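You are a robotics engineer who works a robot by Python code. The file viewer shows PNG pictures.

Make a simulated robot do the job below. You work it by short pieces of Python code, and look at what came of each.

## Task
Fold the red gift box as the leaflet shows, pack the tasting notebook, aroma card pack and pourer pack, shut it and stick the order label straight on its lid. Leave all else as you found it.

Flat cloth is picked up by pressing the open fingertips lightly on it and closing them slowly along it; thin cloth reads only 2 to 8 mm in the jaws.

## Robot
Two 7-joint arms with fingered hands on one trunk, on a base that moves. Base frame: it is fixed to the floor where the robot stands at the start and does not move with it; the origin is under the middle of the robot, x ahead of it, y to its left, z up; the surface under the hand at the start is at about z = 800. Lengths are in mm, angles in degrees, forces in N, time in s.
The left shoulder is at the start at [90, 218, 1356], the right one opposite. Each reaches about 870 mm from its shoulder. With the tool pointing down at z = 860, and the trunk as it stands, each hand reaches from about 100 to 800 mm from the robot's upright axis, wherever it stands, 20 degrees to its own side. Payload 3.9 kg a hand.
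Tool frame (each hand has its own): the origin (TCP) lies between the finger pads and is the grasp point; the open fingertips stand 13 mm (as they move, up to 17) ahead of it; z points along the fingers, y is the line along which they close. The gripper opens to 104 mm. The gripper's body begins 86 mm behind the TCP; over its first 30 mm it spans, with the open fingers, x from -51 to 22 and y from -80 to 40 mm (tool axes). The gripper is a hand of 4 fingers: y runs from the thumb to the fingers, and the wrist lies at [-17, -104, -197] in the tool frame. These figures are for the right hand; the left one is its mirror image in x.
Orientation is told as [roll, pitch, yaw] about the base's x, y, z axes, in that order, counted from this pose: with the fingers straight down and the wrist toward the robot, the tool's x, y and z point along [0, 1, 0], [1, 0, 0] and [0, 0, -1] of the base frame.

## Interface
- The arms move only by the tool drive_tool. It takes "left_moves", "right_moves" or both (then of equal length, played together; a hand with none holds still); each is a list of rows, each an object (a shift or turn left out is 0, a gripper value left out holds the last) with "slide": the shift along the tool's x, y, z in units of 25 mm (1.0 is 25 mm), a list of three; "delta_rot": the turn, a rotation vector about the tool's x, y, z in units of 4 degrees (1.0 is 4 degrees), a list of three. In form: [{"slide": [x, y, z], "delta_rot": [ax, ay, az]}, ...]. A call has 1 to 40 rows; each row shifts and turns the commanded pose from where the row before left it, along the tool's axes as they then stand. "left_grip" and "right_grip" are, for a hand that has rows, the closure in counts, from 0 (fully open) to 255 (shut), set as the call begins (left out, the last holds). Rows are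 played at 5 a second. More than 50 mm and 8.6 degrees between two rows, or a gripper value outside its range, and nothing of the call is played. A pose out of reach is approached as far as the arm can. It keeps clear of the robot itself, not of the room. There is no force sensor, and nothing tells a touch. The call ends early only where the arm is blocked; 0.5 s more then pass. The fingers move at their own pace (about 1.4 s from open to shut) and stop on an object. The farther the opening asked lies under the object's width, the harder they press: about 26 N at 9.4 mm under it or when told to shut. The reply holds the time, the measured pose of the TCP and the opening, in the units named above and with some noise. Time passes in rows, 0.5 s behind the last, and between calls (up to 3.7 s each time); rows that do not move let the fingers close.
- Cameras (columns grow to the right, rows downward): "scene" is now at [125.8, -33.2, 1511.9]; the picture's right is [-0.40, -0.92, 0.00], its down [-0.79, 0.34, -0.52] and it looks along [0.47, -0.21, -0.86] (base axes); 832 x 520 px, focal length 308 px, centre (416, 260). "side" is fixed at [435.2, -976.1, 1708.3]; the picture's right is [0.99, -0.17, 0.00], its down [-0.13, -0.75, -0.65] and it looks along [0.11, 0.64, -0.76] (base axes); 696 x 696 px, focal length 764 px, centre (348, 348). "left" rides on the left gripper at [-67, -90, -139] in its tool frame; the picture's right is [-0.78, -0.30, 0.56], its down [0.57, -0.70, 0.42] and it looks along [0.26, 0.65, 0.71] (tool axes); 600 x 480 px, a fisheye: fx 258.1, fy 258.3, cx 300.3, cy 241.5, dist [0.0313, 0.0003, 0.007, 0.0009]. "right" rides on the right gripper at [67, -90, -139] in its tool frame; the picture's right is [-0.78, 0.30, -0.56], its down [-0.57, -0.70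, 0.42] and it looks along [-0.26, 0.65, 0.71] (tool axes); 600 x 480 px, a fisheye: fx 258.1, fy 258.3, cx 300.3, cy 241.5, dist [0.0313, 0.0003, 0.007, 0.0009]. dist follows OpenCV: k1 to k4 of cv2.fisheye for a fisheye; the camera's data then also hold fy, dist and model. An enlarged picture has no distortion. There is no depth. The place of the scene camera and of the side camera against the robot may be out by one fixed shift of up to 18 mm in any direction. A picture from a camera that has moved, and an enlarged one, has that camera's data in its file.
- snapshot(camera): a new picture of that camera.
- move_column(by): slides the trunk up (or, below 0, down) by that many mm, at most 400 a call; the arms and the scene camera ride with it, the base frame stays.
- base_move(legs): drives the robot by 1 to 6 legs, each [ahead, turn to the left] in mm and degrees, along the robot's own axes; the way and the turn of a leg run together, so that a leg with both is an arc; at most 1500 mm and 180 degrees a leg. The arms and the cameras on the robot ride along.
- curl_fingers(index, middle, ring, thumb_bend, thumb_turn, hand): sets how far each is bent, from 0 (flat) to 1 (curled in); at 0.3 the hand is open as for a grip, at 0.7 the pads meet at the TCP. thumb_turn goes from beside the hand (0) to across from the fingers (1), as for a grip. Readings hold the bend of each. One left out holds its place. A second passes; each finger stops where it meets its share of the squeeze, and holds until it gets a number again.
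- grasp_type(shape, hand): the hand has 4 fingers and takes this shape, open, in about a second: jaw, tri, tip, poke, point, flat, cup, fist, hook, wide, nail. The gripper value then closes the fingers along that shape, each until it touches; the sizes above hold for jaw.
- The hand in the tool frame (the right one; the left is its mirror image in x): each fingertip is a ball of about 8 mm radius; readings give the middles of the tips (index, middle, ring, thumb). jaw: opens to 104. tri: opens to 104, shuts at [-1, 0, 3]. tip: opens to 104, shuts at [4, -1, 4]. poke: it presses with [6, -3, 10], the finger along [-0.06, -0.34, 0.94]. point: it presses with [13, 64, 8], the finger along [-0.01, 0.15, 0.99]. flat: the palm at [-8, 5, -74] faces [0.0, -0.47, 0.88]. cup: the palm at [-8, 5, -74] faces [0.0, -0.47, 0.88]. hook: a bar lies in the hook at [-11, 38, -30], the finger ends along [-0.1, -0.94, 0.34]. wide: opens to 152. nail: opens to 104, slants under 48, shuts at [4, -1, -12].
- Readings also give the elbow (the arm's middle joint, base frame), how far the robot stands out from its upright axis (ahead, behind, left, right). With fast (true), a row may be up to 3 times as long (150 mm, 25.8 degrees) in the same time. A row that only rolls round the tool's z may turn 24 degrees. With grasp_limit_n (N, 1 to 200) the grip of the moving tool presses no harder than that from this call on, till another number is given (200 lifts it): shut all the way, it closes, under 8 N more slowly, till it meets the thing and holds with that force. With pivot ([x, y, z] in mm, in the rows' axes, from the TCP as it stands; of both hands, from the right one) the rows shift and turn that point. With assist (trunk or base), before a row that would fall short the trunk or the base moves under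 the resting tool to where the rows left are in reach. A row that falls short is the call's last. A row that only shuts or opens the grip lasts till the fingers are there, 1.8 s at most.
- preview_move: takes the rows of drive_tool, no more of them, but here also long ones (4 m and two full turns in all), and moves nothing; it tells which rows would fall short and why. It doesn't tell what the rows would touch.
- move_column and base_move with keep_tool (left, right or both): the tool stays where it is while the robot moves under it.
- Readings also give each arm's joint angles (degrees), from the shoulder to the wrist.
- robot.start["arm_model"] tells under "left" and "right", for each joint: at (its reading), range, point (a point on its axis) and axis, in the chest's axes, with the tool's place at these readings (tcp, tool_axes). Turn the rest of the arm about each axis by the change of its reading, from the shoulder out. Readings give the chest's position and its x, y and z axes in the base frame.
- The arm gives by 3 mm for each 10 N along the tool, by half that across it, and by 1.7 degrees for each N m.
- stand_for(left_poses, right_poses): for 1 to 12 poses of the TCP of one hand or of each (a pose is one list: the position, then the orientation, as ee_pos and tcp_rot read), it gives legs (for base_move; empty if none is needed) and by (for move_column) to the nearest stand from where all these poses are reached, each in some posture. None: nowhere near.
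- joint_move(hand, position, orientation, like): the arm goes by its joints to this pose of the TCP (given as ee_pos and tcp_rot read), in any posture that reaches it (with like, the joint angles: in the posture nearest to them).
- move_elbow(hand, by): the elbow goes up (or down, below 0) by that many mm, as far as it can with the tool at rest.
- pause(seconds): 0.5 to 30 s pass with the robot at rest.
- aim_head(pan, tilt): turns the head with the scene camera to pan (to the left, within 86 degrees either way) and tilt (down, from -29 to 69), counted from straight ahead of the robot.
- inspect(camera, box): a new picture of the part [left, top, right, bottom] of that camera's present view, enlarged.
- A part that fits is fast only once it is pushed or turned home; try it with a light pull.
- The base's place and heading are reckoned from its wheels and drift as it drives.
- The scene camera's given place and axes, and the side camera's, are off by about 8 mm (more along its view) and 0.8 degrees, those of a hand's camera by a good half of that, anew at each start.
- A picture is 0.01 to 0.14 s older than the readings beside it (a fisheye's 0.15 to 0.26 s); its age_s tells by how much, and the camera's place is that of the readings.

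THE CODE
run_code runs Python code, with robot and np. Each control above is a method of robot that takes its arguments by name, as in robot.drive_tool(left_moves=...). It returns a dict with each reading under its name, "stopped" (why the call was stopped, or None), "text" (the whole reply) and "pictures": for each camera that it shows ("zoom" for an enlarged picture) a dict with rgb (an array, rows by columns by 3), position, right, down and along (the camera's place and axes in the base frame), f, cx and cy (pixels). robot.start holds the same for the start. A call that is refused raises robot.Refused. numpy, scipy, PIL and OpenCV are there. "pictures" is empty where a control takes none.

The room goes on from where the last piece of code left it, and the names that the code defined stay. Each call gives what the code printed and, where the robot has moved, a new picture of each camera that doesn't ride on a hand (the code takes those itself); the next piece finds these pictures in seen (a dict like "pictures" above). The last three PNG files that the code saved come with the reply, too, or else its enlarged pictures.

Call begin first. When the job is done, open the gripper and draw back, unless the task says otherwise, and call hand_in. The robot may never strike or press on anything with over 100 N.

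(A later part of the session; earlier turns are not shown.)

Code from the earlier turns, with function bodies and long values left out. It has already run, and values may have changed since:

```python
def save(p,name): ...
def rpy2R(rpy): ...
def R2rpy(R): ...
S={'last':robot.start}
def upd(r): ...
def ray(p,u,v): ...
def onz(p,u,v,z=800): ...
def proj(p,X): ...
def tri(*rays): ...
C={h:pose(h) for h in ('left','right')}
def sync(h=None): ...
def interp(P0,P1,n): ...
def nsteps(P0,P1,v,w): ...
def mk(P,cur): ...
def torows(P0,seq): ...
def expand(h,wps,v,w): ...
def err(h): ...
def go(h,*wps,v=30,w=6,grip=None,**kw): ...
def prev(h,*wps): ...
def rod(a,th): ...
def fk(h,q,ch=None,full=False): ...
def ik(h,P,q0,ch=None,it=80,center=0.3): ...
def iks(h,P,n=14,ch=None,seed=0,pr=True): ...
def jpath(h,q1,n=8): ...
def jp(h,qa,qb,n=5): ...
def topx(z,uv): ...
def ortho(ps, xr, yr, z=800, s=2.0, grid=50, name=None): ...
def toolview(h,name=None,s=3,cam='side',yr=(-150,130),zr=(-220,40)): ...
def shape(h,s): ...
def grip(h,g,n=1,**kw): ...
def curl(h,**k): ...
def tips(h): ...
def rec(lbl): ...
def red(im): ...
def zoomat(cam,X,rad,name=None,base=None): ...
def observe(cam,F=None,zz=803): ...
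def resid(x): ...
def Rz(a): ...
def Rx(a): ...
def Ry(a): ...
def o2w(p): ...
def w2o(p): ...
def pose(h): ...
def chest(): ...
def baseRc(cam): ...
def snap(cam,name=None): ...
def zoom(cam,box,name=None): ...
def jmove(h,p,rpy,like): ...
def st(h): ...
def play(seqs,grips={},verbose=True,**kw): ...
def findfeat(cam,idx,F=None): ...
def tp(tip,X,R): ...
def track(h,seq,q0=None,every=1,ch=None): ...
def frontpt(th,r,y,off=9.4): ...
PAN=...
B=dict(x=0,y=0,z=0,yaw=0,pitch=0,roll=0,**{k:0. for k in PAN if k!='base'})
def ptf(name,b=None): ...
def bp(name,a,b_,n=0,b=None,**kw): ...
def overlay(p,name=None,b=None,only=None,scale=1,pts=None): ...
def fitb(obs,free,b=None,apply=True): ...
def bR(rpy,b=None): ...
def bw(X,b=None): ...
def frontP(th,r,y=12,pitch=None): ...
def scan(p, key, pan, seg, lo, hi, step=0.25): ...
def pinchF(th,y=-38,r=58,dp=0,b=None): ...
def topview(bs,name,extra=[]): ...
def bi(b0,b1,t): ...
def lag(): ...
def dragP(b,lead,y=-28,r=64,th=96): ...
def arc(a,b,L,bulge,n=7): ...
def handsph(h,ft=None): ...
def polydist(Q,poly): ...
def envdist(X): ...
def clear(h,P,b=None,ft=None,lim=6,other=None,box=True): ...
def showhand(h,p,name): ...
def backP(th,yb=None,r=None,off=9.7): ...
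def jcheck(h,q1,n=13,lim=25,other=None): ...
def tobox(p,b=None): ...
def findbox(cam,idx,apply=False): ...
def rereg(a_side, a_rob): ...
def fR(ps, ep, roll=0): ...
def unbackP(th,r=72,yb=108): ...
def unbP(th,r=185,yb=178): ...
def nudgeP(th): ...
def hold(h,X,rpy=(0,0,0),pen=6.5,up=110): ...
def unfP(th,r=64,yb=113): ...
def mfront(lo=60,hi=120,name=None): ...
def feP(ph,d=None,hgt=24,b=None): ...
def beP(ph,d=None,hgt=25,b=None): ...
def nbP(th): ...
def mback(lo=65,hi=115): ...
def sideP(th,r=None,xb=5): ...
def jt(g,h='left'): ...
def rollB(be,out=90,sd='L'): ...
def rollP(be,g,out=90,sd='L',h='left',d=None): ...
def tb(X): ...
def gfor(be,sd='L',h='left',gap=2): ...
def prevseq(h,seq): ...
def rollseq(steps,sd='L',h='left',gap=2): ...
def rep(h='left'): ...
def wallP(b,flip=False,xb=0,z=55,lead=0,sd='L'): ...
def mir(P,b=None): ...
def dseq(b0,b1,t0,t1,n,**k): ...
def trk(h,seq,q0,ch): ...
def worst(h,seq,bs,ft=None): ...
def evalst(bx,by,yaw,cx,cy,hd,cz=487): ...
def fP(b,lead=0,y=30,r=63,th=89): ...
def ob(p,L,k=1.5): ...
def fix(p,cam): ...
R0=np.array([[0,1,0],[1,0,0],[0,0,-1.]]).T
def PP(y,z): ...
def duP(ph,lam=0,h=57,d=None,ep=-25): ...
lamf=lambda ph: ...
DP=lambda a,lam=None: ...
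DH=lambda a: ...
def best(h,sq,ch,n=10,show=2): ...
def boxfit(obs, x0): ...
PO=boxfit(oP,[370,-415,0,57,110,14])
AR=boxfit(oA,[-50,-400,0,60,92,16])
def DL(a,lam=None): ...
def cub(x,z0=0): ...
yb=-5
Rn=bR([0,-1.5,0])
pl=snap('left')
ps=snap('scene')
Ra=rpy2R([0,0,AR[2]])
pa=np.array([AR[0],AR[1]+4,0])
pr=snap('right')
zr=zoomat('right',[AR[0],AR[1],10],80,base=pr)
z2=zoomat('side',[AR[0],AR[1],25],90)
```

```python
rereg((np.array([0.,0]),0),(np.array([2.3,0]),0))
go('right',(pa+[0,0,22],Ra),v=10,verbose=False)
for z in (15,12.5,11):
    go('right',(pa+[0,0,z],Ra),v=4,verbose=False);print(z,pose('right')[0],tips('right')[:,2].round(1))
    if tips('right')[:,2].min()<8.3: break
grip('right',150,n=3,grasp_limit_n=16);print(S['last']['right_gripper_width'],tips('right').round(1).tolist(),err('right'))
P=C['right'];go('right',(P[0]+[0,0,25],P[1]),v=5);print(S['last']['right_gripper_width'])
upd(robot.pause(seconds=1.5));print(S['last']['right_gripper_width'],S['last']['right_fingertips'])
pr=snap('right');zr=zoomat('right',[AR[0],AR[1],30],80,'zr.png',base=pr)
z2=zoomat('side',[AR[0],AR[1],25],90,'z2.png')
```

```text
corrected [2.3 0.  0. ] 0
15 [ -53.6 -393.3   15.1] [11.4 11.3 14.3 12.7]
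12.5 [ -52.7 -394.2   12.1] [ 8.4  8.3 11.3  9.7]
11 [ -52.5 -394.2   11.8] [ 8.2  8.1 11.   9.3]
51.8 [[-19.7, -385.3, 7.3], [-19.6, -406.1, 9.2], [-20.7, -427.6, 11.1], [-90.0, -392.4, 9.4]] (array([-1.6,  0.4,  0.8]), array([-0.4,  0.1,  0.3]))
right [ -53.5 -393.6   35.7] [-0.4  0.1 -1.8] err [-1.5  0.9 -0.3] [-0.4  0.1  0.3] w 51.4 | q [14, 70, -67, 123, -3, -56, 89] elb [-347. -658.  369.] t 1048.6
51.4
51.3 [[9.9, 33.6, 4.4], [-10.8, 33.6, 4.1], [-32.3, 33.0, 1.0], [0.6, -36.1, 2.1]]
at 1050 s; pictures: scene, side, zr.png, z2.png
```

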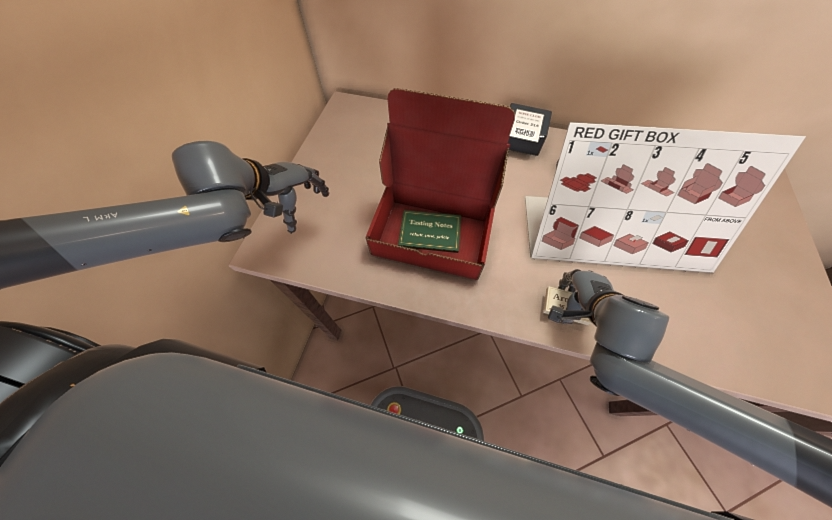

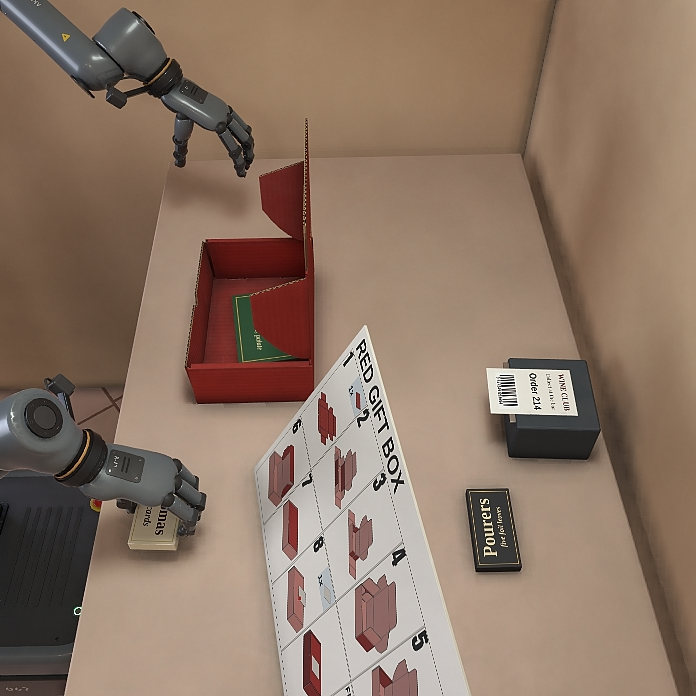

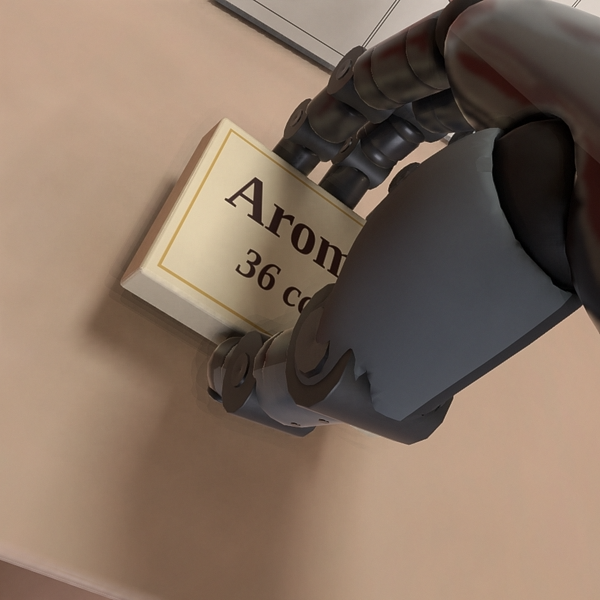

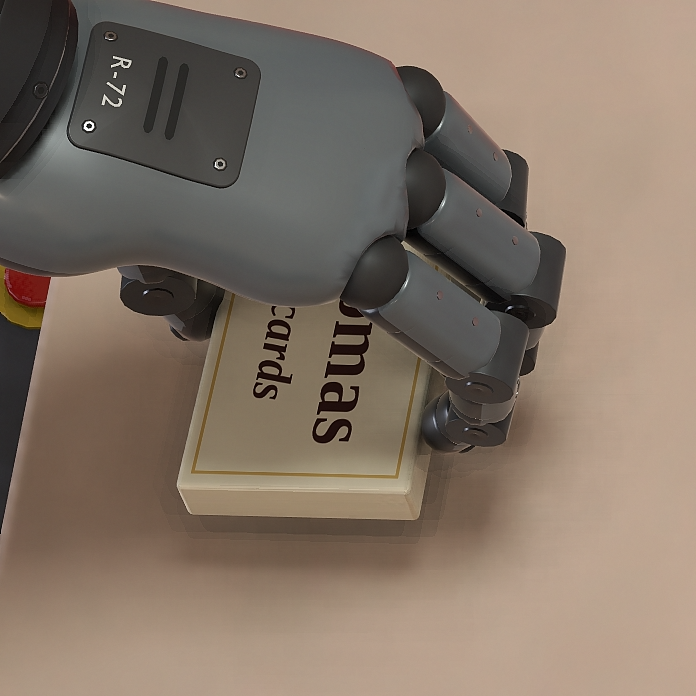

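```python
Rp=bR([0,0,3]);FTA=np.array(S['last']['right_fingertips'])
W=[([-45,-370,120],Ra),(bw([-75,-20,122]),Rp),(bw([12,3,122]),Rp),(bw([12,3,40]),Rp)]
seq=expand('right',W,18,6);cl=[c for c in [clear('right',s,ft=FTA,lim=8) for s in seq] if c];print(cl,[clear('right',W[-1],ft=jt(90,'right'),lim=8)]);track('right',seq,every=6)
play({'right':seq});assert S['last']['right_gripper_width']>48
for z in (31,27.5,25.5):
    go('right',(bw([12,3,z]),Rp),v=4,verbose=False);print(z,pose('right')[0],tips('right')[:,2].round(1))
grip('right',90,n=2)
go('right',(bw([12,3,45]),Rp),v=8,verbose=False);go('right',(bw([5,3,130]),Rp),v=20)
pr=snap('right');zr=zoomat('right',bw([10,0,20]),130,'zr.png',base=pr)
```

```text
[] [{'mid/back': 5, 'ring/back': 6, 'mid/lid': 6, 'ring/lid': 6}]
0 [ 13.  70. -64. 126.  -1. -57.  86.] e0 mg18 el [-353. -663.  369.] wr [-156. -403.  249.]
6 [ 13.  60. -55. 134.   6. -74.  76.] e0 mg10 el [-341. -639.  331.] wr [-147. -350.  317.]
12 [ 17.  36. -59. 125.  -2. -86.  69.] e0 mg19 el [-310. -546.  254.] wr [-139. -250.  318.]
18 [ 22.  15. -62. 110.  -8. -90.  66.] e0 mg25 el [-286. -447.  227.] wr [-131. -150.  318.]
24 [ 35.   7. -60.  91.  -0. -84.  67.] e0 mg30 el [-229. -395.  257.] wr [-59. -98. 319.]
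30 [ 37.   6. -67.  76.   1. -71.  74.] e0 mg29 el [-224. -389.  261.] wr [-42. -93. 237.]
right [ 61.2 -69.1  38.6] [-0.3 -0.1  3.1] err [-0.3  1.3 -1.4] [-0.3 -0.1 -0.2] w 50.9 | q [47, 12, -79, 78, 10, -70, 85] elb [-185. -403.  294.] t 1057.4
31 [ 60.  -69.6  28.7] [24.8 24.7 28.9 25.5]
27.5 [ 61.7 -69.3  27. ] [23.2 23.1 27.3 23.8]
25.5 [ 60.2 -68.6  27.2] [23.4 23.3 27.4 24. ]
right [ 54.5 -68.  128.9] [-0.3  0.1  3.3] err [-0.   2.5 -1.1] [-0.3  0.1 -0. ] w 68.1 | q [50, 16, -72, 92, 15, -82, 81] elb [-170. -418.  313.] t 1063.6
at 1064 s; pictures: scene, side, zr.png
```

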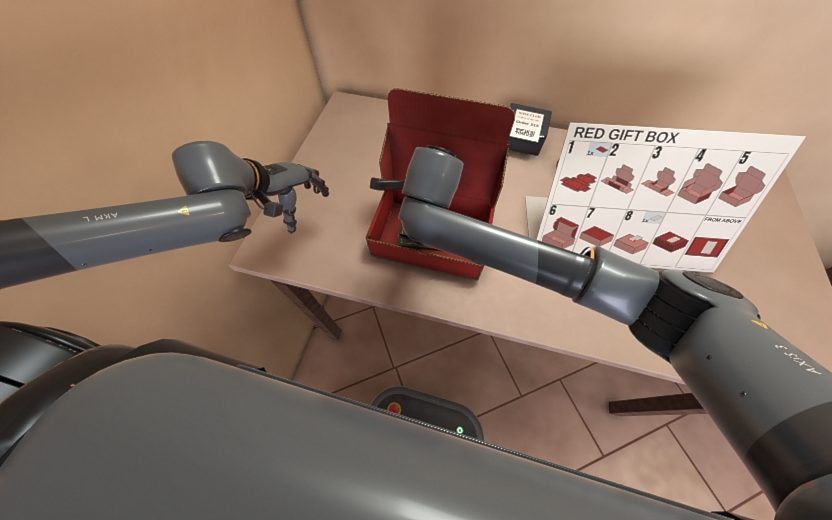

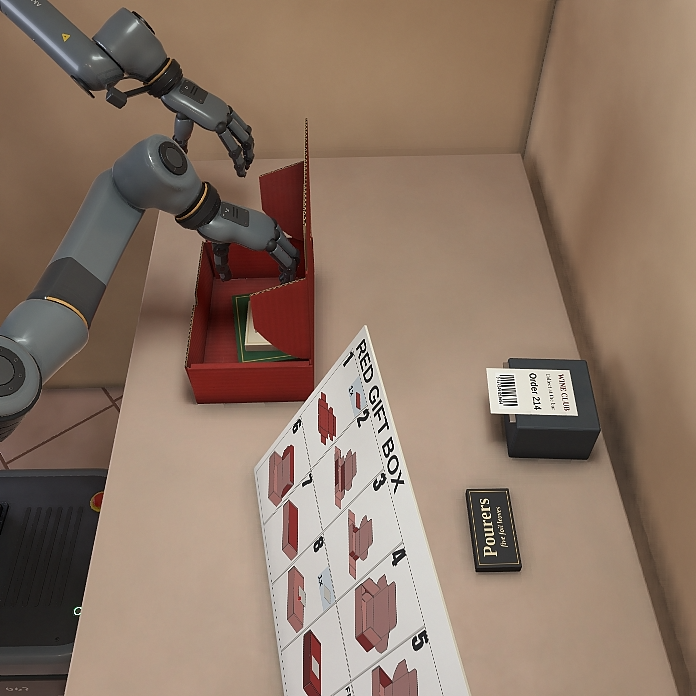

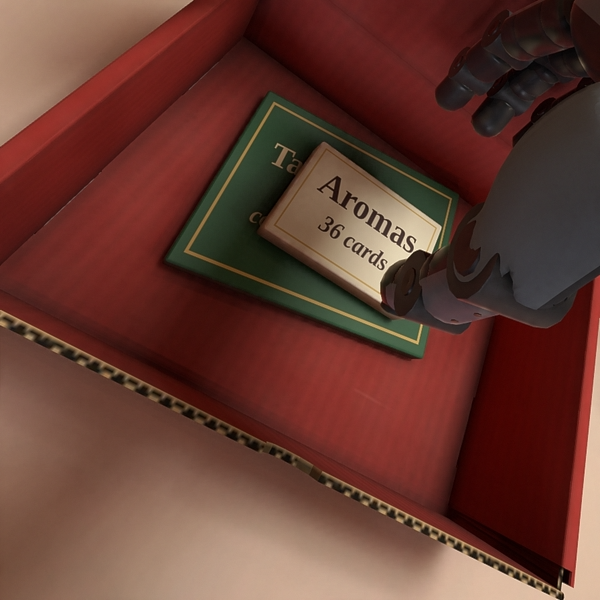

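```python
q=np.array(S['last']['right_joint angles']);p,R,pts,axs=fk('right',q,None,True)
print(np.round(pts),np.round(axs,2))
ps=snap('scene');pd=snap('side')
PTS=np.vstack([pts[0],pts[1],pts[3],pts[5],pts[5]+70*np.array(axs[5]),pts[6]])
overlay(pd,'d.png',only=['base'],pts=PTS,scale=1.3);overlay(ps,'s.png',only=['base'],pts=PTS,scale=1.3)
```

```text
[[-414. -332.  486.]
 [-399. -400.  493.]
 [-332. -414.  440.]
 [-170. -417.  314.]
 [-132. -313.  294.]
 [ -50.  -90.  325.]
 [ -17.  -88.  281.]] [[-0.  -1.   0.3]
 [-0.6 -0.2 -0.7]
 [ 0.8 -0.2 -0.6]
 [ 0.6 -0.1  0.8]
 [ 0.1  1.  -0. ]
 [ 0.8 -0.1  0.6]
 [ 0.6  0.  -0.8]]
at 1064 s; pictures: d.png, s.png
```

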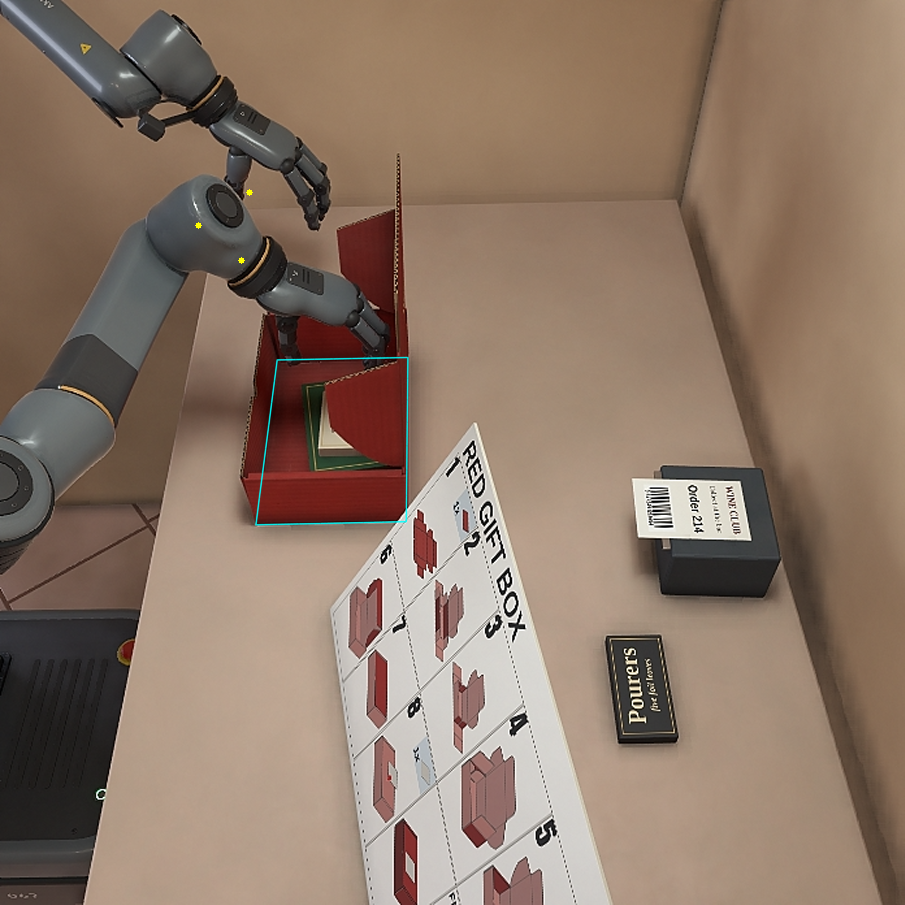

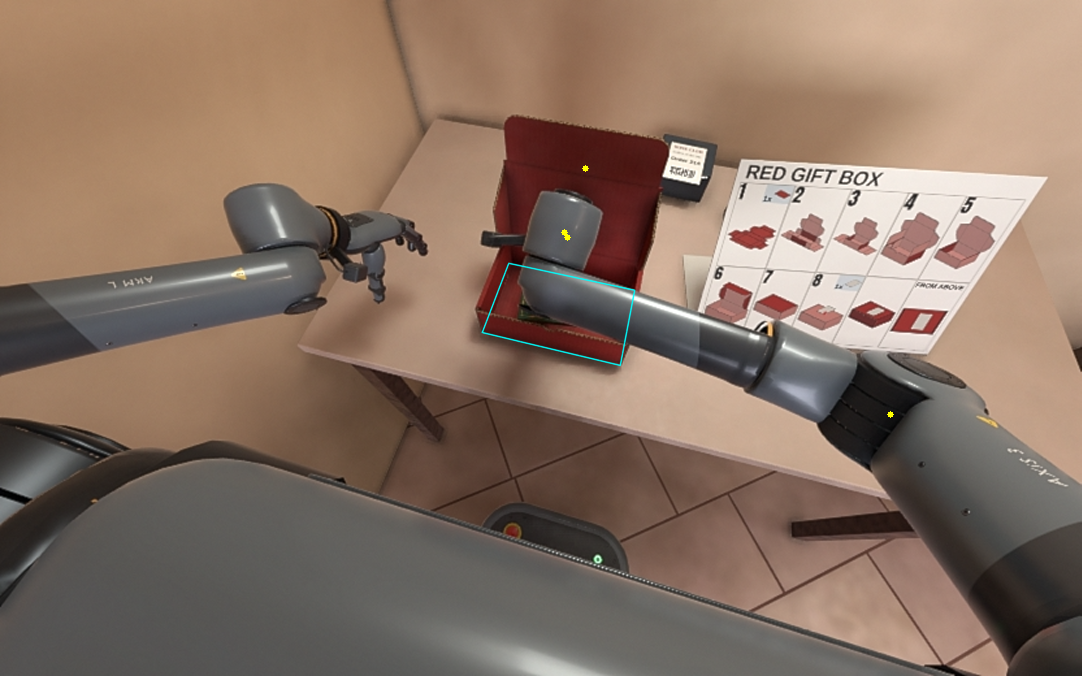

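```python
ql=np.array(S['last']['left_joint angles']);_,_,ptl,axl=fk('left',ql,None,True);print(axl[5],ptl[5])
SG={'right':1,'left':1 if axl[5][2]>0 else -1}
def armsph(h,q,ch=None):
    p,R,pts,axs=fk(h,q,ch,True);a=axs[5]*SG[h];L=[]
    for nm,A,Bq,r in (('upper',pts[1],pts[3],62),('elbow',pts[3],pts[3],78),('fore',pts[3],pts[4],52),('fore',pts[4],pts[5]-72*a,46),('wh',pts[5]-85*a,pts[5]+25*a,48)):
        for t in np.linspace(0,1,6): L.append((nm,A+(Bq-A)*t,r))
    return [l[0] for l in L],np.array([l[1] for l in L]),np.array([l[2] for l in L],float),(p,R)
def dispdist(X):
    Y=(X-[452,-248,0])@Rz(-3);d=np.maximum(np.abs(Y[:,:2])-[75,62],0);return np.linalg.norm(np.c_[d,np.maximum(Y[:,2]-76,0)],axis=1)
def armclear(h,q,ch=None,b=None,ft=None,hand=True):
    nm,X,r,P=armsph(h,q,ch)
    if hand:
        n2,c2,r2=handsph(h,ft);keep=[i for i,n in enumerate(n2)];nm=nm+n2;X=np.vstack([X,P[0]+c2@P[1].T]);r=np.r_[r,r2]
    D=envdist(X);D['disp']=dispdist(X);D.pop('table') if hand else None
    for k_ in ('lid','tuck','duL','duR','front','outL','outR'):
        R,t=ptf(k_,b);D[k_]=polydist((X-t)@R,PAN[k_][3])
    out={}
    for k_,d_ in D.items():
        d_=d_-r;i=np.argmin(d_);out[nm[i]+'/'+k_]=int(d_[i])
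    return dict(sorted(out.items(),key=lambda kv:kv[1])[:3])
res=[]
for h,yaws,hds in (('right',(180,-90,90),(0,25)),('left',(180,-90),(-35,))):
  for yaw in yaws:
    for hd in hds:
      for cx,cz in ((-220,480),(-220,560)):
        ch=(np.array([cx,-179,cz*1.]),Rz(hd));P=mk(([PO[0],PO[1],12],[0,0,yaw]),None)
        for q,mg,pts in iks(h,P,n=8,ch=ch,pr=False):
            c=armclear(h,q,ch,ft=jt(50,h));res.append((min(c.values()),mg,h,yaw,hd,cx,cz,q.round().astype(int).tolist(),c))
res.sort(key=lambda r:-min(r[0],r[1]*3))
for r_ in res[:16]: print(r_[1].round(),*r_[2:])
```

```text
[-0.7 -0.6 -0.4] [-133.4  214.4  331.5]
Traceback (most recent call last):
  File "code181", line 31, in <module>
    for r_ in res[:16]: print(r_[1].round(),*r_[2:])
                              ^^^^^^^^^^^
AttributeError: 'float' object has no attribute 'round'
at 1064 s; pictures: none, as the robot has not moved
```

```python
print(SG,len(res))
for r_ in res[:22]: print(round(r_[1]),*r_[2:])
```

```text
{'right': 1, 'left': -1} 48
37 right -90 25 -220 480 [57, 72, -94, 80, -112, 78, -34] {'th/disp': 46, 'fore/leaf': 63, 'wh/wall': 87}
45 right -90 25 -220 560 [51, 60, -97, 65, -112, 70, -34] {'th/disp': 46, 'fore/leaf': 78, 'wh/wall': 87}
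30 right -90 0 -220 560 [64, 20, -103, 32, -110, 72, -51] {'fore/leaf': 40, 'th/disp': 46, 'cam/wall': 99}
37 right -90 0 -220 480 [74, 33, -106, 54, -107, 78, -45] {'fore/leaf': 38, 'th/disp': 46, 'wh/wall': 97}
10 right 180 25 -220 560 [38, 44, -55, 38, 88, -94, -162] {'wh/wall': 30, 'fore/leaf': 32, 'palm/disp': 66}
23 right 180 25 -220 480 [46, 62, -82, 41, -67, 92, 7] {'wh/wall': 28, 'fore/leaf': 33, 'palm/disp': 66}
19 right 180 25 -220 560 [50, 16, 106, 38, 101, 96, -27] {'wh/wall': 27, 'fore/leaf': 30, 'palm/disp': 66}
8 right -90 25 -220 560 [76, -7, 139, 85, 64, 29, -106] {'fore/leaf': 41, 'th/disp': 46, 'fore/tuck': 61}
7 right 90 25 -220 560 [60, 60, -132, 49, -157, -51, -133] {'ring/disp': 40, 'wh/wall': 66, 'cam/leaf': 83}
6 left -90 -35 -220 560 [76, 20, -141, 40, -147, -27, -98] {'th/disp': 47, 'fore/leaf': 102, 'elbow/tuck': 103}
19 right 180 25 -220 480 [37, 62, -58, 65, 99, -96, -150] {'fore/leaf': 17, 'wh/wall': 26, 'palm/disp': 66}
17 right 180 25 -220 480 [65, 7, 115, 66, 86, 98, -41] {'elbow/tuck': 14, 'fore/leaf': 22, 'wh/wall': 23}
4 right 90 0 -220 480 [82, 32, -142, 43, -160, -56, -119] {'ring/disp': 40, 'fore/leaf': 56, 'wh/wall': 83}
3 left -90 -35 -220 480 [91, 28, -144, 59, -143, -23, -100] {'th/disp': 47, 'wh/wall': 109, 'fore/leaf': 109}
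21 right 90 0 -220 560 [48, 21, -31, 23, 85, -71, -104] {'fore/leaf': 2, 'ring/disp': 40, 'wh/wall': 103}
0 right 90 25 -220 480 [77, 73, -138, 69, -164, -47, -128] {'ring/disp': 40, 'wh/wall': 71, 'cam/leaf': 83}
34 left -90 -35 -220 560 [41, 29, -60, 36, -68, 36, 104] {'elbow/tuck': -1, 'wh/disp': 34, 'elbow/lid': 60}
49 left -90 -35 -220 480 [44, 43, -64, 56, -74, 37, 123] {'upper/tuck': -2, 'wh/disp': 41, 'elbow/lid': 49}
6 left -90 -35 -220 560 [62, -17, 119, 54, 148, 60, 61] {'fore/leaf': -12, 'elbow/tuck': 40, 'wh/disp': 45}
52 right 90 25 -220 560 [31, 69, -91, 54, -5, 48, 47] {'fore/leaf': -15, 'ring/disp': 40, 'wh/wall': 107}
46 right 90 25 -220 480 [42, 84, -101, 72, -4, 45, 50] {'fore/leaf': -17, 'ring/disp': 40, 'wh/wall': 108}
52 left -90 -35 -220 560 [36, 29, -49, 60, 73, -40, -40] {'elbow/tuck': -19, 'elbow/lid': 44, 'fore/leaf': 46}
at 1064 s; pictures: none, as the robot has not moved
```

```python
for hd,cx,cz in ((25,-220,520),(35,-210,500),(35,-210,560),(45,-220,540)):
    ch=(np.array([cx,-179,cz*1.]),Rz(hd));q=np.array([55,65,-95,72,-112,74,-34.]);print('stance',hd,cx,cz)
    for yaw in range(-90,-181,-10):
        P=mk(([PO[0],PO[1],12],[0,0,yaw]),None);q,e,mg,pts=ik('right',P,q,ch,center=0.1)
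        if yaw in(-90,-140,-160,-180): print('  ',yaw,q.round().astype(int).tolist(),'e%.0f mg%.0f'%(e,mg),pts[3].round(),armclear('right',q,ch,ft=jt(50,'right')))
```

```text
stance 25 -220 520
   -90 [53, 67, -95, 73, -113, 74, -34] e0 mg41 [ 200. -479.  466.] {'th/disp': 46, 'fore/leaf': 71, 'wh/wall': 87}
   -140 [50, 58, -90, 47, -86, 86, -16] e0 mg29 [ 203. -449.  430.] {'wh/wall': 33, 'flange/disp': 57, 'fore/leaf': 64}
   -160 [47, 55, -86, 37, -76, 89, -8] e0 mg26 [ 199. -443.  414.] {'wh/wall': 28, 'fore/leaf': 52, 'palm/disp': 66}
   -180 [45, 53, -82, 29, -68, 91, 2] e0 mg24 [ 193. -442.  401.] {'wh/wall': 34, 'fore/leaf': 39, 'palm/disp': 66}
stance 35 -210 500
   -90 [42, 83, -88, 85, -113, 72, -30] e0 mg43 [ 222. -479.  478.] {'th/disp': 46, 'wh/wall': 83, 'fore/leaf': 84}
   -140 [38, 76, -82, 63, -84, 82, -12] e0 mg33 [ 226. -463.  445.] {'wh/wall': 28, 'flange/disp': 57, 'fore/leaf': 80}
   -160 [36, 74, -80, 55, -73, 84, -4] e0 mg31 [ 223. -464.  433.] {'wh/wall': 23, 'palm/disp': 66, 'fore/leaf': 72}
   -180 [31, 74, -76, 50, -62, 85, 6] e0 mg30 [ 216. -470.  424.] {'wh/wall': 29, 'fore/leaf': 60, 'palm/disp': 66}
stance 35 -210 560
   -90 [40, 73, -91, 74, -113, 67, -30] e0 mg48 [ 230. -454.  495.] {'th/disp': 46, 'wh/wall': 83, 'wh/leaf': 89}
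   -140 [36, 66, -83, 49, -84, 79, -16] e0 mg36 [ 226. -435.  458.] {'wh/wall': 33, 'flange/disp': 57, 'fore/leaf': 90}
   -160 [33, 63, -80, 40, -73, 82, -9] e0 mg33 [ 221. -431.  443.] {'wh/wall': 29, 'palm/disp': 66, 'fore/leaf': 79}
   -180 [30, 61, -77, 32, -63, 84, 0] e0 mg30 [ 214. -432.  430.] {'wrist/wall': 34, 'fore/leaf': 65, 'palm/disp': 66}
stance 45 -220 540
   -90 [29, 86, -85, 80, -109, 62, -29] e0 mg53 [ 239. -431.  509.] {'th/disp': 46, 'wh/wall': 83, 'wh/leaf': 88}
   -140 [23, 78, -76, 57, -78, 75, -16] e0 mg40 [ 235. -424.  469.] {'wh/wall': 33, 'flange/disp': 57, 'fore/leaf': 102}
   -160 [20, 76, -74, 48, -66, 79, -10] e0 mg36 [ 231. -423.  455.] {'wh/wall': 30, 'palm/disp': 66, 'fore/leaf': 92}
   -180 [17, 74, -72, 41, -54, 81, -2] e0 mg34 [ 224. -427.  442.] {'wrist/wall': 34, 'palm/disp': 66, 'fore/leaf': 79}
at 1064 s; pictures: none, as the robot has not moved
```

```python
FT5=np.array(S['last']['right_fingertips'])
W=[(bw([-75,0,135]),Rp),([-10,-250,230],[0,-20,0]),([70,-400,380],[0,-35,0])]
seq=expand('right',W,30,6);q=np.array(S['last']['right_joint angles'])
for k,P in enumerate(seq):
    q,e,mg,pts=ik('right',P,q,None,it=25,center=0.1)
    if k%3==0 or k==len(seq)-1: print(k,q.round().astype(int).tolist(),'e%.0f mg%.0f'%(e,mg),pts[3].round(),armclear('right',q,ft=FT5))
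Pq=mk(([60,-400,380],[0,0,-90]),None)
o=iks('right',Pq,n=14)
```

```text
0 [48, 17, -73, 98, 13, -86, 83] e0 mg29 [-178. -427.  305.] {'mid/lid': 41, 'thtip/front': 43, 'mid/tuck': 67}
3 [40, 21, -73, 112, 4, -93, 83] e0 mg22 [-206. -458.  283.] {'thtip/front': 58, 'ring/duR': 62, 'ringtip/outR': 91}
6 [30, 31, -67, 125, -8, -92, 76] e0 mg19 [-251. -516.  270.] {'mid/duR': 23, 'thtip/front': 88, 'thtip/outR': 92}
9 [16, 39, -55, 135, -18, -86, 68] e0 mg9 [-318. -559.  260.] {'idxtip/duR': 52, 'idx/lid': 107, 'idx/tuck': 109}
12 [10, 40, -40, 139, -14, -80, 58] e0 mg5 [-342. -572.  262.] {'idxtip/duR': 121, 'idxtip/tuck': 124, 'idxtip/lid': 130}
15 [8, 43, -24, 141, -5, -74, 51] e0 mg3 [-349. -588.  273.] {'idxtip/leaf': 150, 'idxtip/tuck': 172, 'idxtip/lid': 192}
17 [8, 46, -15, 140, 2, -69, 48] e0 mg4 [-348. -602.  285.] {'idxtip/leaf': 168, 'idxtip/tuck': 217, 'thtip/duR': 239}
[ 113.7   61.3 -105.1   89.3  -88.1  105.3  -49.1] margin 10 elbow [-184.2 -541.3  647.8] wrist [  43.2 -295.5  576.5]
[ 110.8   64.   -99.9  111.7   96.  -107.5  152.2] margin 7 elbow [-188.4 -554.2  639.3] wrist [  43.2 -295.5  576.5]
at 1064 s; pictures: none, as the robot has not moved
```

```python
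chF=(np.array([-210,-179,520.]),Rz(35))
qg,e,mg,pts=ik('right',mk(([PO[0],PO[1],12],[0,0,-180]),None),np.array([31,70,-76,45,-62,85,5.]),chF,center=0.1);print(qg,mg)
path=[mk(([PO[0],PO[1],12],[0,0,-180]),None),mk(([PO[0],PO[1],90],[0,0,-180]),None),mk(([385,-440,200],[0,0,-140]),None),mk(([385,-440,340],[0,-25,-100]),None)]
sq=[];
for A_,B_ in zip(path[:-1],path[1:]): sq+=interp(A_,B_,6)
q=qg.copy()
for k,P in enumerate(sq):
    q,e,mg,pts=ik('right',P,q,chF,it=25,center=0.05)
    if k%2==1: print(k,q.round().astype(int).tolist(),'e%.0f mg%.0f'%(e,mg),pts[3].round(),armclear('right',q,chF,ft=jt(50,'right')))
qh=q.copy()
for cx,hd in ((-482,0),(-350,0),(-210,0),(-210,12),(-210,24)):
    ch=(np.array([cx,-179,520.]),Rz(hd));print(cx,hd,fk('right',qh,ch)[0].round(),armclear('right',qh,ch,ft=jt(50,'right')))
```

```text
[ 30.9  69.9 -76.4  45.2 -62.2  84.4   4.3] 30.60245899302025
1 [31, 75, -76, 51, -62, 85, 7] e0 mg30 [ 215. -473.  448.] {'wh/wall': 28, 'palm/disp': 78, 'fore/leaf': 80}
3 [32, 79, -75, 57, -62, 86, 8] e0 mg29 [ 214. -483.  467.] {'wh/wall': 26, 'ringtip/disp': 84, 'fore/leaf': 99}
5 [32, 83, -74, 61, -61, 87, 10] e0 mg28 [ 211. -492.  486.] {'wh/wall': 24, 'ringtip/disp': 85, 'fore/leaf': 114}
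7 [36, 88, -75, 67, -68, 91, 3] e0 mg24 [ 210. -497.  512.] {'wh/wall': 15, 'thtip/disp': 105, 'mid/leaf': 106}
9 [40, 93, -74, 73, -75, 95, -5] e0 mg20 [ 204. -503.  537.] {'wh/wall': 11, 'ring/leaf': 89, 'thtip/disp': 122}
11 [43, 98, -73, 80, -82, 97, -14] e0 mg18 [ 195. -511.  561.] {'wh/wall': 15, 'ring/leaf': 76, 'thtip/disp': 147}
13 [49, 98, -73, 85, -93, 108, -20] e0 mg7 [ 197. -506.  572.] {'wh/wall': 13, 'ring/leaf': 76, 'thtip/disp': 176}
15 [60, 100, -78, 92, -103, 115, -29] e11 mg0 [ 197. -502.  587.] {'wh/wall': 26, 'ringtip/leaf': 96, 'thtip/disp': 205}
17 [84, 101, -99, 99, -112, 115, -40] e39 mg0 [ 193. -498.  612.] {'wh/wall': 50, 'ringtip/leaf': 135, 'thtip/disp': 231}
-482 0 [-119. -734.  325.] {'cam/leaf': 283, 'wh/tuck': 406, 'wh/duR': 416}
-350 0 [  13. -734.  325.] {'cam/leaf': 184, 'wh/tuck': 373, 'wh/wall': 379}
-210 0 [ 153. -734.  325.] {'thtip/leaf': 92, 'wh/wall': 239, 'upper/tuck': 339}
-210 12 [ 260. -647.  325.] {'thtip/leaf': 34, 'wh/wall': 150, 'upper/tuck': 299}
-210 24 [ 347. -539.  325.] {'ringtip/leaf': 75, 'wh/wall': 85, 'upper/tuck': 262}
at 1064 s; pictures: none, as the robot has not moved
```

```python
path=[mk(([PO[0],PO[1],12],[0,0,-180]),None),mk(([PO[0],PO[1],40],[0,0,-180]),None),mk(([365,-420,90],[0,20,-180]),None),mk(([375,-440,220],[0,30,-150]),None),mk(([380,-440,350],[0,35,-110]),None)]
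sq=[];
for A_,B_ in zip(path[:-1],path[1:]): sq+=interp(A_,B_,6)
q=qg.copy()
for k,P in enumerate(sq):
    q,e,mg,pts=ik('right',P,q,chF,it=25,center=0.05)
    if k%2==1: print(k,q.round().astype(int).tolist(),'e%.0f mg%.0f'%(e,mg),pts[3].round(),armclear('right',q,chF,ft=jt(50,'right')))
qh=q.copy()
for cx,hd in ((-482,0),(-350,0),(-210,0),(-210,8),(-210,16),(-210,24)):
    ch=(np.array([cx,-179,520.]),Rz(hd));print(cx,hd,fk('right',qh,ch)[0].round(),armclear('right',qh,ch,ft=jt(50,'right')))
```

```text
1 [31, 72, -76, 48, -62, 85, 5] e0 mg30 [ 216. -465.  435.] {'wh/wall': 30, 'fore/leaf': 69, 'palm/disp': 69}
3 [31, 73, -76, 50, -62, 85, 6] e0 mg30 [ 216. -469.  442.] {'wh/wall': 29, 'palm/disp': 74, 'fore/leaf': 75}
5 [31, 75, -76, 52, -62, 85, 7] e0 mg30 [ 215. -474.  449.] {'wh/wall': 28, 'palm/disp': 79, 'fore/leaf': 82}
7 [29, 84, -73, 65, -63, 77, 11] e0 mg38 [ 204. -500.  482.] {'wh/wall': 47, 'ringtip/disp': 86, 'fore/leaf': 96}
9 [26, 91, -71, 76, -64, 69, 15] e0 mg46 [ 191. -518.  513.] {'wh/wall': 67, 'ringtip/disp': 87, 'fore/leaf': 101}
11 [22, 98, -69, 85, -65, 60, 18] e0 mg49 [ 177. -530.  542.] {'wh/wall': 88, 'ringtip/disp': 88, 'palm/leaf': 105}
13 [20, 106, -66, 93, -65, 59, 10] e0 mg41 [ 161. -536.  583.] {'palm/leaf': 84, 'wh/wall': 98, 'ringtip/disp': 108}
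15 [19, 116, -64, 99, -63, 57, -1] e0 mg31 [ 142. -536.  625.] {'palm/leaf': 59, 'wh/wall': 110, 'ringtip/disp': 137}
17 [19, 125, -65, 104, -59, 54, -14] e0 mg22 [ 118. -529.  665.] {'palm/leaf': 48, 'cam/wall': 120, 'ringtip/disp': 172}
19 [23, 132, -67, 106, -55, 55, -31] e0 mg15 [  94. -524.  691.] {'ring/leaf': 53, 'cam/wall': 109, 'ringtip/disp': 210}
21 [29, 137, -70, 106, -52, 59, -48] e0 mg10 [  70. -523.  706.] {'ring/leaf': 69, 'cam/wall': 101, 'upper/tuck': 227}
23 [35, 140, -71, 105, -51, 64, -64] e0 mg7 [  48. -527.  711.] {'cam/wall': 95, 'ring/leaf': 97, 'upper/tuck': 227}
-482 0 [-148. -731.  350.] {'thtip/leaf': 383, 'upper/duR': 531, 'upper/front': 542}
-350 0 [ -16. -731.  350.] {'thtip/leaf': 270, 'upper/duR': 435, 'upper/tuck': 443}
-210 0 [ 124. -731.  350.] {'thtip/leaf': 154, 'upper/tuck': 339, 'upper/duR': 354}
-210 8 [ 197. -679.  350.] {'idxtip/leaf': 108, 'cam/wall': 297, 'upper/tuck': 312}
-210 16 [ 263. -618.  350.] {'idxtip/leaf': 48, 'cam/wall': 224, 'upper/tuck': 286}
-210 24 [ 319. -548.  350.] {'ringtip/leaf': 46, 'cam/wall': 162, 'upper/tuck': 260}
at 1064 s; pictures: none, as the robot has not moved
```

```python
Ph=mk(([385,-440,370],[0,22,-115]),None)
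o=iks('right',Ph,n=12,ch=chF)
qh,e,mg,pts=ik('right',Ph,np.array([50,110,-80,95,-80,80,-40.]),chF);print(qh,e,mg,pts[3],armclear('right',qh,chF,ft=jt(50,'right')))
go('right',W[0],W[1],v=28)
r=upd(robot.move_column(by=34,keep_tool='both'));sync();print(chest()[0])
q0=np.array(S['last']['right_joint angles'])
for t in np.linspace(0,1,11):
    q=q0+(qh-q0)*t;print('%.1f'%t,fk('right',q)[0].round(),armclear('right',q,ft=FT5))
```

```text
[ 88.    6.1  97.  100.7 -99.7 -92.6  58.6] margin 22 elbow [ 213.2 -121.6  518.3] wrist [ 379.6 -411.8  591.3]
[ 37.5 133.3 -61.1 100.6 -66.   82.1 -47. ] margin 14 elbow [  75.  -533.1  691.6] wrist [ 379.6 -411.8  591.3]
[ 35.5 136.1 -52.3 120.7 115.6 -79.6 152.1] margin 11 elbow [  66.1 -525.8  704.9] wrist [ 379.6 -411.8  591.3]
[-43.2  85.8  51.7  95.4 -97.8 112.2 -41.6] margin 3 elbow [  91.4 -588.6  537.3] wrist [ 379.6 -411.8  591.3]
[ 33.  134.5 -58.6 100.6 -63.9  80.4 -47.8] 4.547473508864641e-13 12.475512550320957 [  75.1 -527.   699.1] {'cam/wall': 77, 'ringtip/leaf': 117, 'upper/tuck': 227}
right [ -10.1 -248.3  229.4] [ -0.3 -20.1  -0.1] err [-0.1  1.7 -0.6] [-0.3 -0.1 -0.2] w 68.1 | q [36, 54, -72, 138, -8, -88, 89] elb [-246. -602.  349.] t 1066.3
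[-483.8 -178.   519.1]
0.0 [ -12. -247.  230.] {'idxtip/duR': 51, 'idx/lid': 108, 'idx/tuck': 110}
0.1 [  27. -276.  235.] {'idxtip/duR': 57, 'idxtip/lid': 88, 'idx/tuck': 90}
0.2 [  56. -309.  243.] {'idx/duR': 76, 'midtip/leaf': 89, 'idx/lid': 89}
0.3 [  76. -346.  251.] {'idxtip/leaf': 83, 'idx/duR': 100, 'mid/tuck': 109}
0.4 [  84. -386.  257.] {'idxtip/leaf': 88, 'mid/duR': 133, 'mid/lid': 139}
0.5 [  80. -432.  261.] {'idxtip/leaf': 102, 'ring/duR': 173, 'ring/lid': 181}
0.6 [  63. -485.  263.] {'idxtip/leaf': 130, 'ring/duR': 227, 'ring/lid': 242}
0.7 [  33. -545.  270.] {'idxtip/leaf': 175, 'ringtip/duR': 303, 'ringtip/lid': 322}
0.8 [ -13. -612.  286.] {'thtip/leaf': 228, 'ringtip/duR': 393, 'ringtip/outR': 404}
0.9 [ -73. -678.  318.] {'thtip/leaf': 297, 'thtip/duR': 490, 'ringtip/outR': 497}
1.0 [-146. -733.  369.] {'thtip/leaf': 385, 'upper/duR': 532, 'upper/front': 542}
at 1067 s; pictures: scene, side
```

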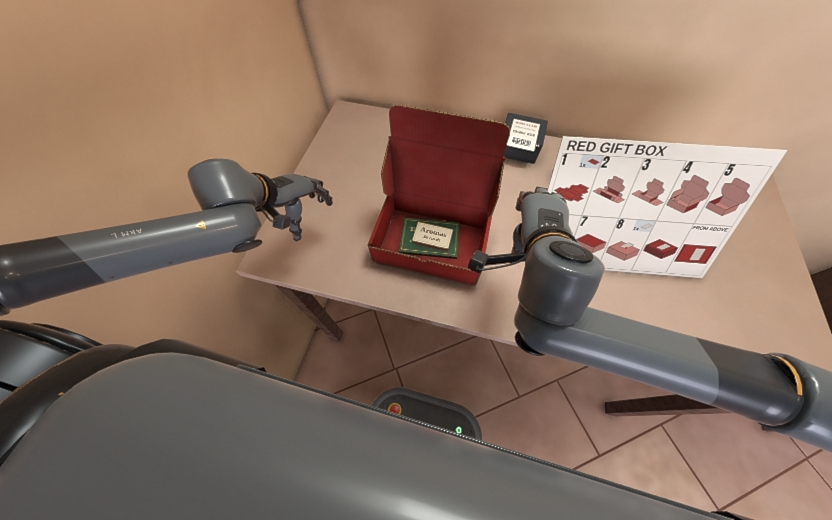

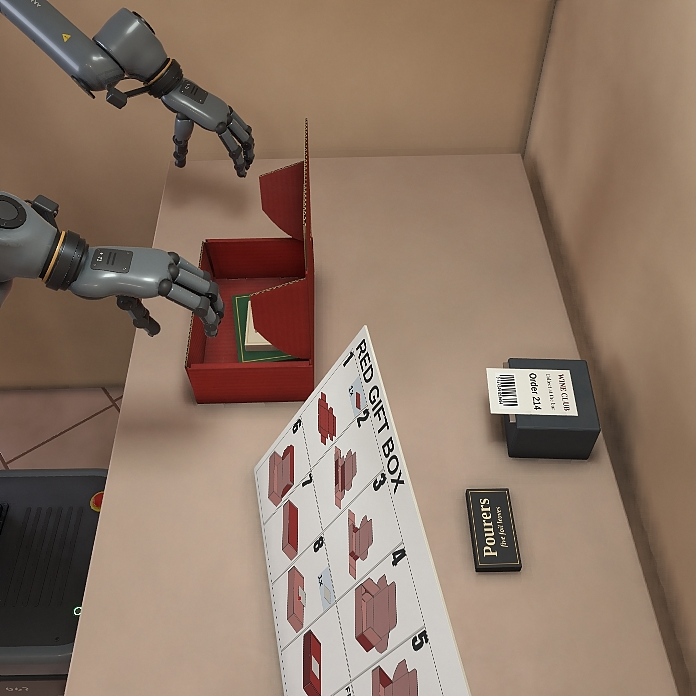

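```python
p,R=fk('right',qh)
jmove('right',p,R,qh);grip('right',55,n=2,grasp_limit_n=200)
qn=np.array(S['last']['right_joint angles']);assert np.abs(qn-qh).max()<20
for cx,hd in ((-210,0),(-210,10),(-210,18),(-210,26),(-210,35)):
    ch=(np.array([cx,-179,chest()[0][2]]),Rz(hd));print(cx,hd,fk('right',qn,ch)[0].round(),armclear('right',qn,ch),armclear('left',S['last']['left_joint angles'],ch) if hd==0 else '')
r=upd(robot.base_move(legs=[[270,0]]));print(r['stopped']);sync();print(chest()[0]);st('left');st('right')
```

```text
right [-145.3 -733.   369.1] [   0.2   21.8 -149.8] [33.3, 134.4, -58.8, 101.2, -64.3, 80.1, -47.4] None t 1071.9
-210 0 [ 128. -732.  369.] {'thtip/leaf': 154, 'upper/tuck': 340, 'cam/wall': 347} {'elbow/wall': 27, 'cam/lid': 65, 'cam/tuck': 65}
-210 10 [ 219. -665.  369.] {'idxtip/leaf': 109, 'cam/wall': 250, 'upper/tuck': 307} 
-210 18 [ 282. -601.  369.] {'idxtip/leaf': 72, 'cam/wall': 183, 'upper/tuck': 280} 
-210 26 [ 336. -528.  369.] {'ringtip/leaf': 79, 'cam/wall': 127, 'upper/tuck': 255} 
-210 35 [ 384. -438.  369.] {'cam/wall': 78, 'ringtip/leaf': 117, 'upper/tuck': 228} 
None
[-214.2 -181.7  522.1]
left [237.  177.3 135.5] [-0.1  0.  -9.8] err [0. 0. 0.] [0. 0. 0.] w 90.1 | q [-18, 82, -20, 124, 32, -33, 45] elb [-167.  327.  469.] t 1075.1
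right [ 122.7 -735.2  368.8] [   0.2   21.9 -149.9] err [0. 0. 0.] [0. 0. 0.] w 83.3 | q [33, 134, -59, 101, -64, 80, -47] elb [-181. -632.  700.] t 1075.1
at 1075 s; pictures: scene, side
```

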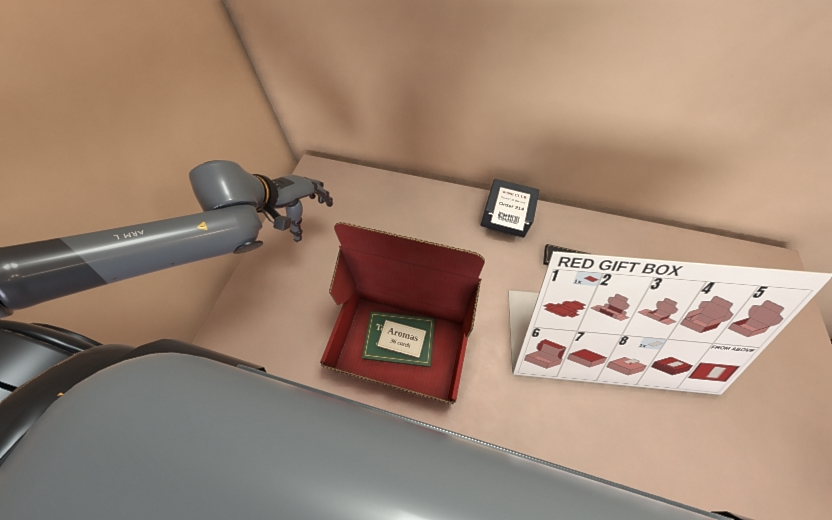

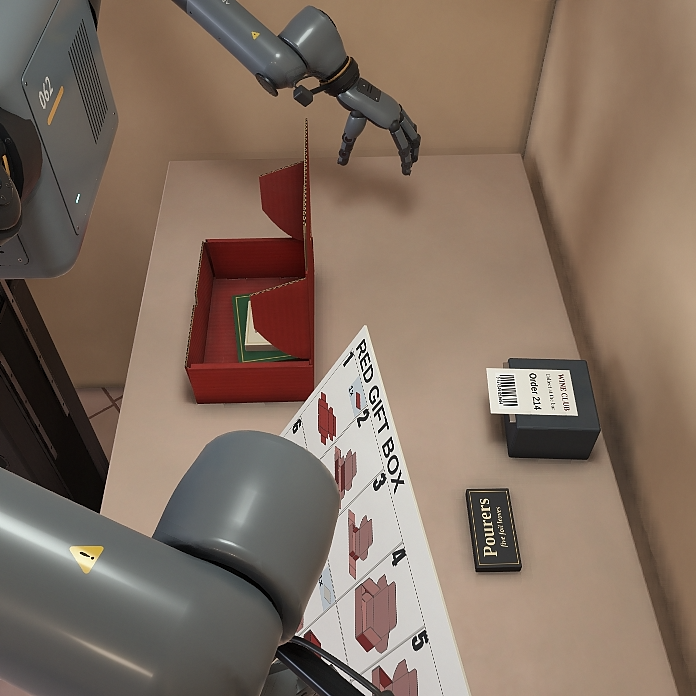

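```python
pd=snap('side');zc=zoom('side',[0,250,230,560],'zc.png')
pl=snap('left','l.png');pr=snap('right','r.png')
c0=chest()[0]
for uv in ((40,290),(105,500)):
    o_,d_=ray(pd,*uv)
    print([ (o_+d_*(y-o_[1])/d_[1]).round() for y in (c0[1]+60,c0[1]+100,c0[1]-100)])
```

```text
[array([-234., -122.,  157.]), array([-256.,  -82.,  116.]), array([-144., -282.,  319.])]
[array([-290., -122., -432.]), array([-316.,  -82., -504.]), array([-189., -282., -142.])]
at 1075 s; pictures: zc.png, l.png, r.png
```

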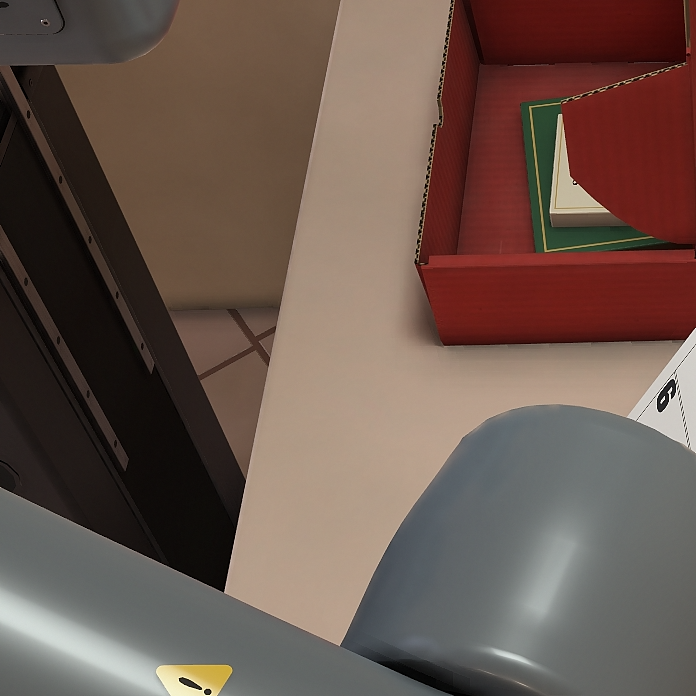

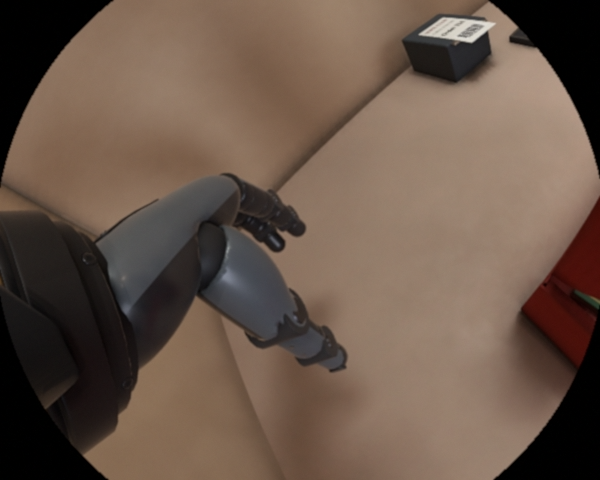

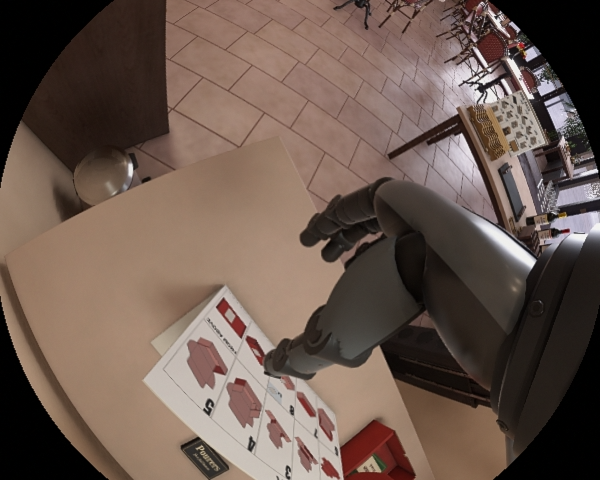

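```python
r=upd(robot.base_move(legs=[[0,35]],keep_tool='left'));print(r['stopped']);sync();print(chest()[0],R2rpy(chest()[1]@R0));st('left');st('right')
pr=snap('right');zr=zoomat('right',[PO[0],PO[1],10],150,base=pr);overlay(zr,'zr.png',only=['base'],pts=np.vstack([cub(PO),[[376,-282.3,75],[490.7,-288.3,75],[494.9,-211.9,75]]]),scale=1.5)
path=[C['right'],mk(([385,-435,230],[0,22,-150]),None),mk(([368,-420,100],[0,18,-180]),None),mk(([PO[0],PO[1]-4,45],[0,0,-180]),None),mk(([PO[0],PO[1]-4,12],[0,0,-180]),None)]
sq=[]
for A_,B_ in zip(path[:-1],path[1:]): sq+=interp(A_,B_,7)
q=np.array(S['last']['right_joint angles'])
for k,P in enumerate(sq):
    q,e,mg,pts=ik('right',P,q,None,it=25,center=0.05)
    if k%3==0 or k==len(sq)-1: print(k,q.round().astype(int).tolist(),'e%.0f mg%.0f'%(e,mg),pts[3].round(),armclear('right',q))
prevseq('right',sq)
```

```text
None
[-214.8 -181.4  521.3] [ 0.   0.  35.2]
left [234.2 178.6 135.5] [ 0.1  0.3 -9.7] err [0. 0. 0.] [0. 0. 0.] w 90.1 | q [38, 40, -56, 100, 43, -52, 17] elb [-211.  274.  352.] t 1080.8
right [ 380.3 -439.7  368.8] [   0.2   21.9 -114.5] err [0. 0. 0.] [0. 0. 0.] w 83.3 | q [33, 135, -59, 101, -64, 80, -48] elb [  68. -529.  701.] t 1080.8
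0 [31, 132, -59, 101, -64, 79, -42] e0 mg15 [  81. -529.  694.] {'cam/wall': 81, 'ring/leaf': 101, 'upper/tuck': 231}
3 [26, 125, -59, 99, -64, 74, -25] e0 mg22 [ 110. -531.  670.] {'ring/leaf': 70, 'cam/wall': 83, 'upper/tuck': 232}
6 [21, 117, -58, 95, -65, 70, -10] e0 mg30 [ 136. -534.  635.] {'ring/leaf': 65, 'wh/wall': 83, 'ringtip/disp': 179}
9 [18, 108, -58, 91, -66, 69, 3] e0 mg39 [ 155. -537.  593.] {'palm/leaf': 71, 'wh/wall': 78, 'ringtip/disp': 131}
12 [17, 99, -59, 84, -67, 67, 15] e0 mg48 [ 169. -535.  548.] {'wh/wall': 78, 'ringtip/disp': 94, 'palm/leaf': 96}
15 [19, 90, -61, 74, -67, 73, 15] e0 mg42 [ 182. -524.  507.] {'wh/wall': 62, 'ringtip/disp': 87, 'fore/leaf': 102}
18 [24, 81, -65, 61, -67, 82, 11] e0 mg33 [ 197. -500.  469.] {'wh/wall': 41, 'ringtip/disp': 87, 'fore/leaf': 89}
21 [28, 73, -69, 49, -66, 87, 6] e0 mg28 [ 208. -475.  441.] {'wh/wall': 28, 'fore/leaf': 73, 'palm/disp': 82}
24 [29, 71, -72, 46, -65, 87, 5] e0 mg28 [ 210. -467.  432.] {'wh/wall': 30, 'fore/leaf': 65, 'palm/disp': 75}
27 [30, 69, -73, 43, -64, 86, 4] e0 mg29 [ 211. -458.  422.] {'wh/wall': 32, 'fore/leaf': 57, 'palm/disp': 69}
['every row is in reach', 'right fingertips at the last pose, as now bent (base frame): [[638.0, -561.0, 809.0], [642.0, -540.0, 809.0], [645.0, -517.0, 812.0], [737.0, -566.0, 811.0]]']
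at 1081 s; pictures: scene, side, zr.png
```

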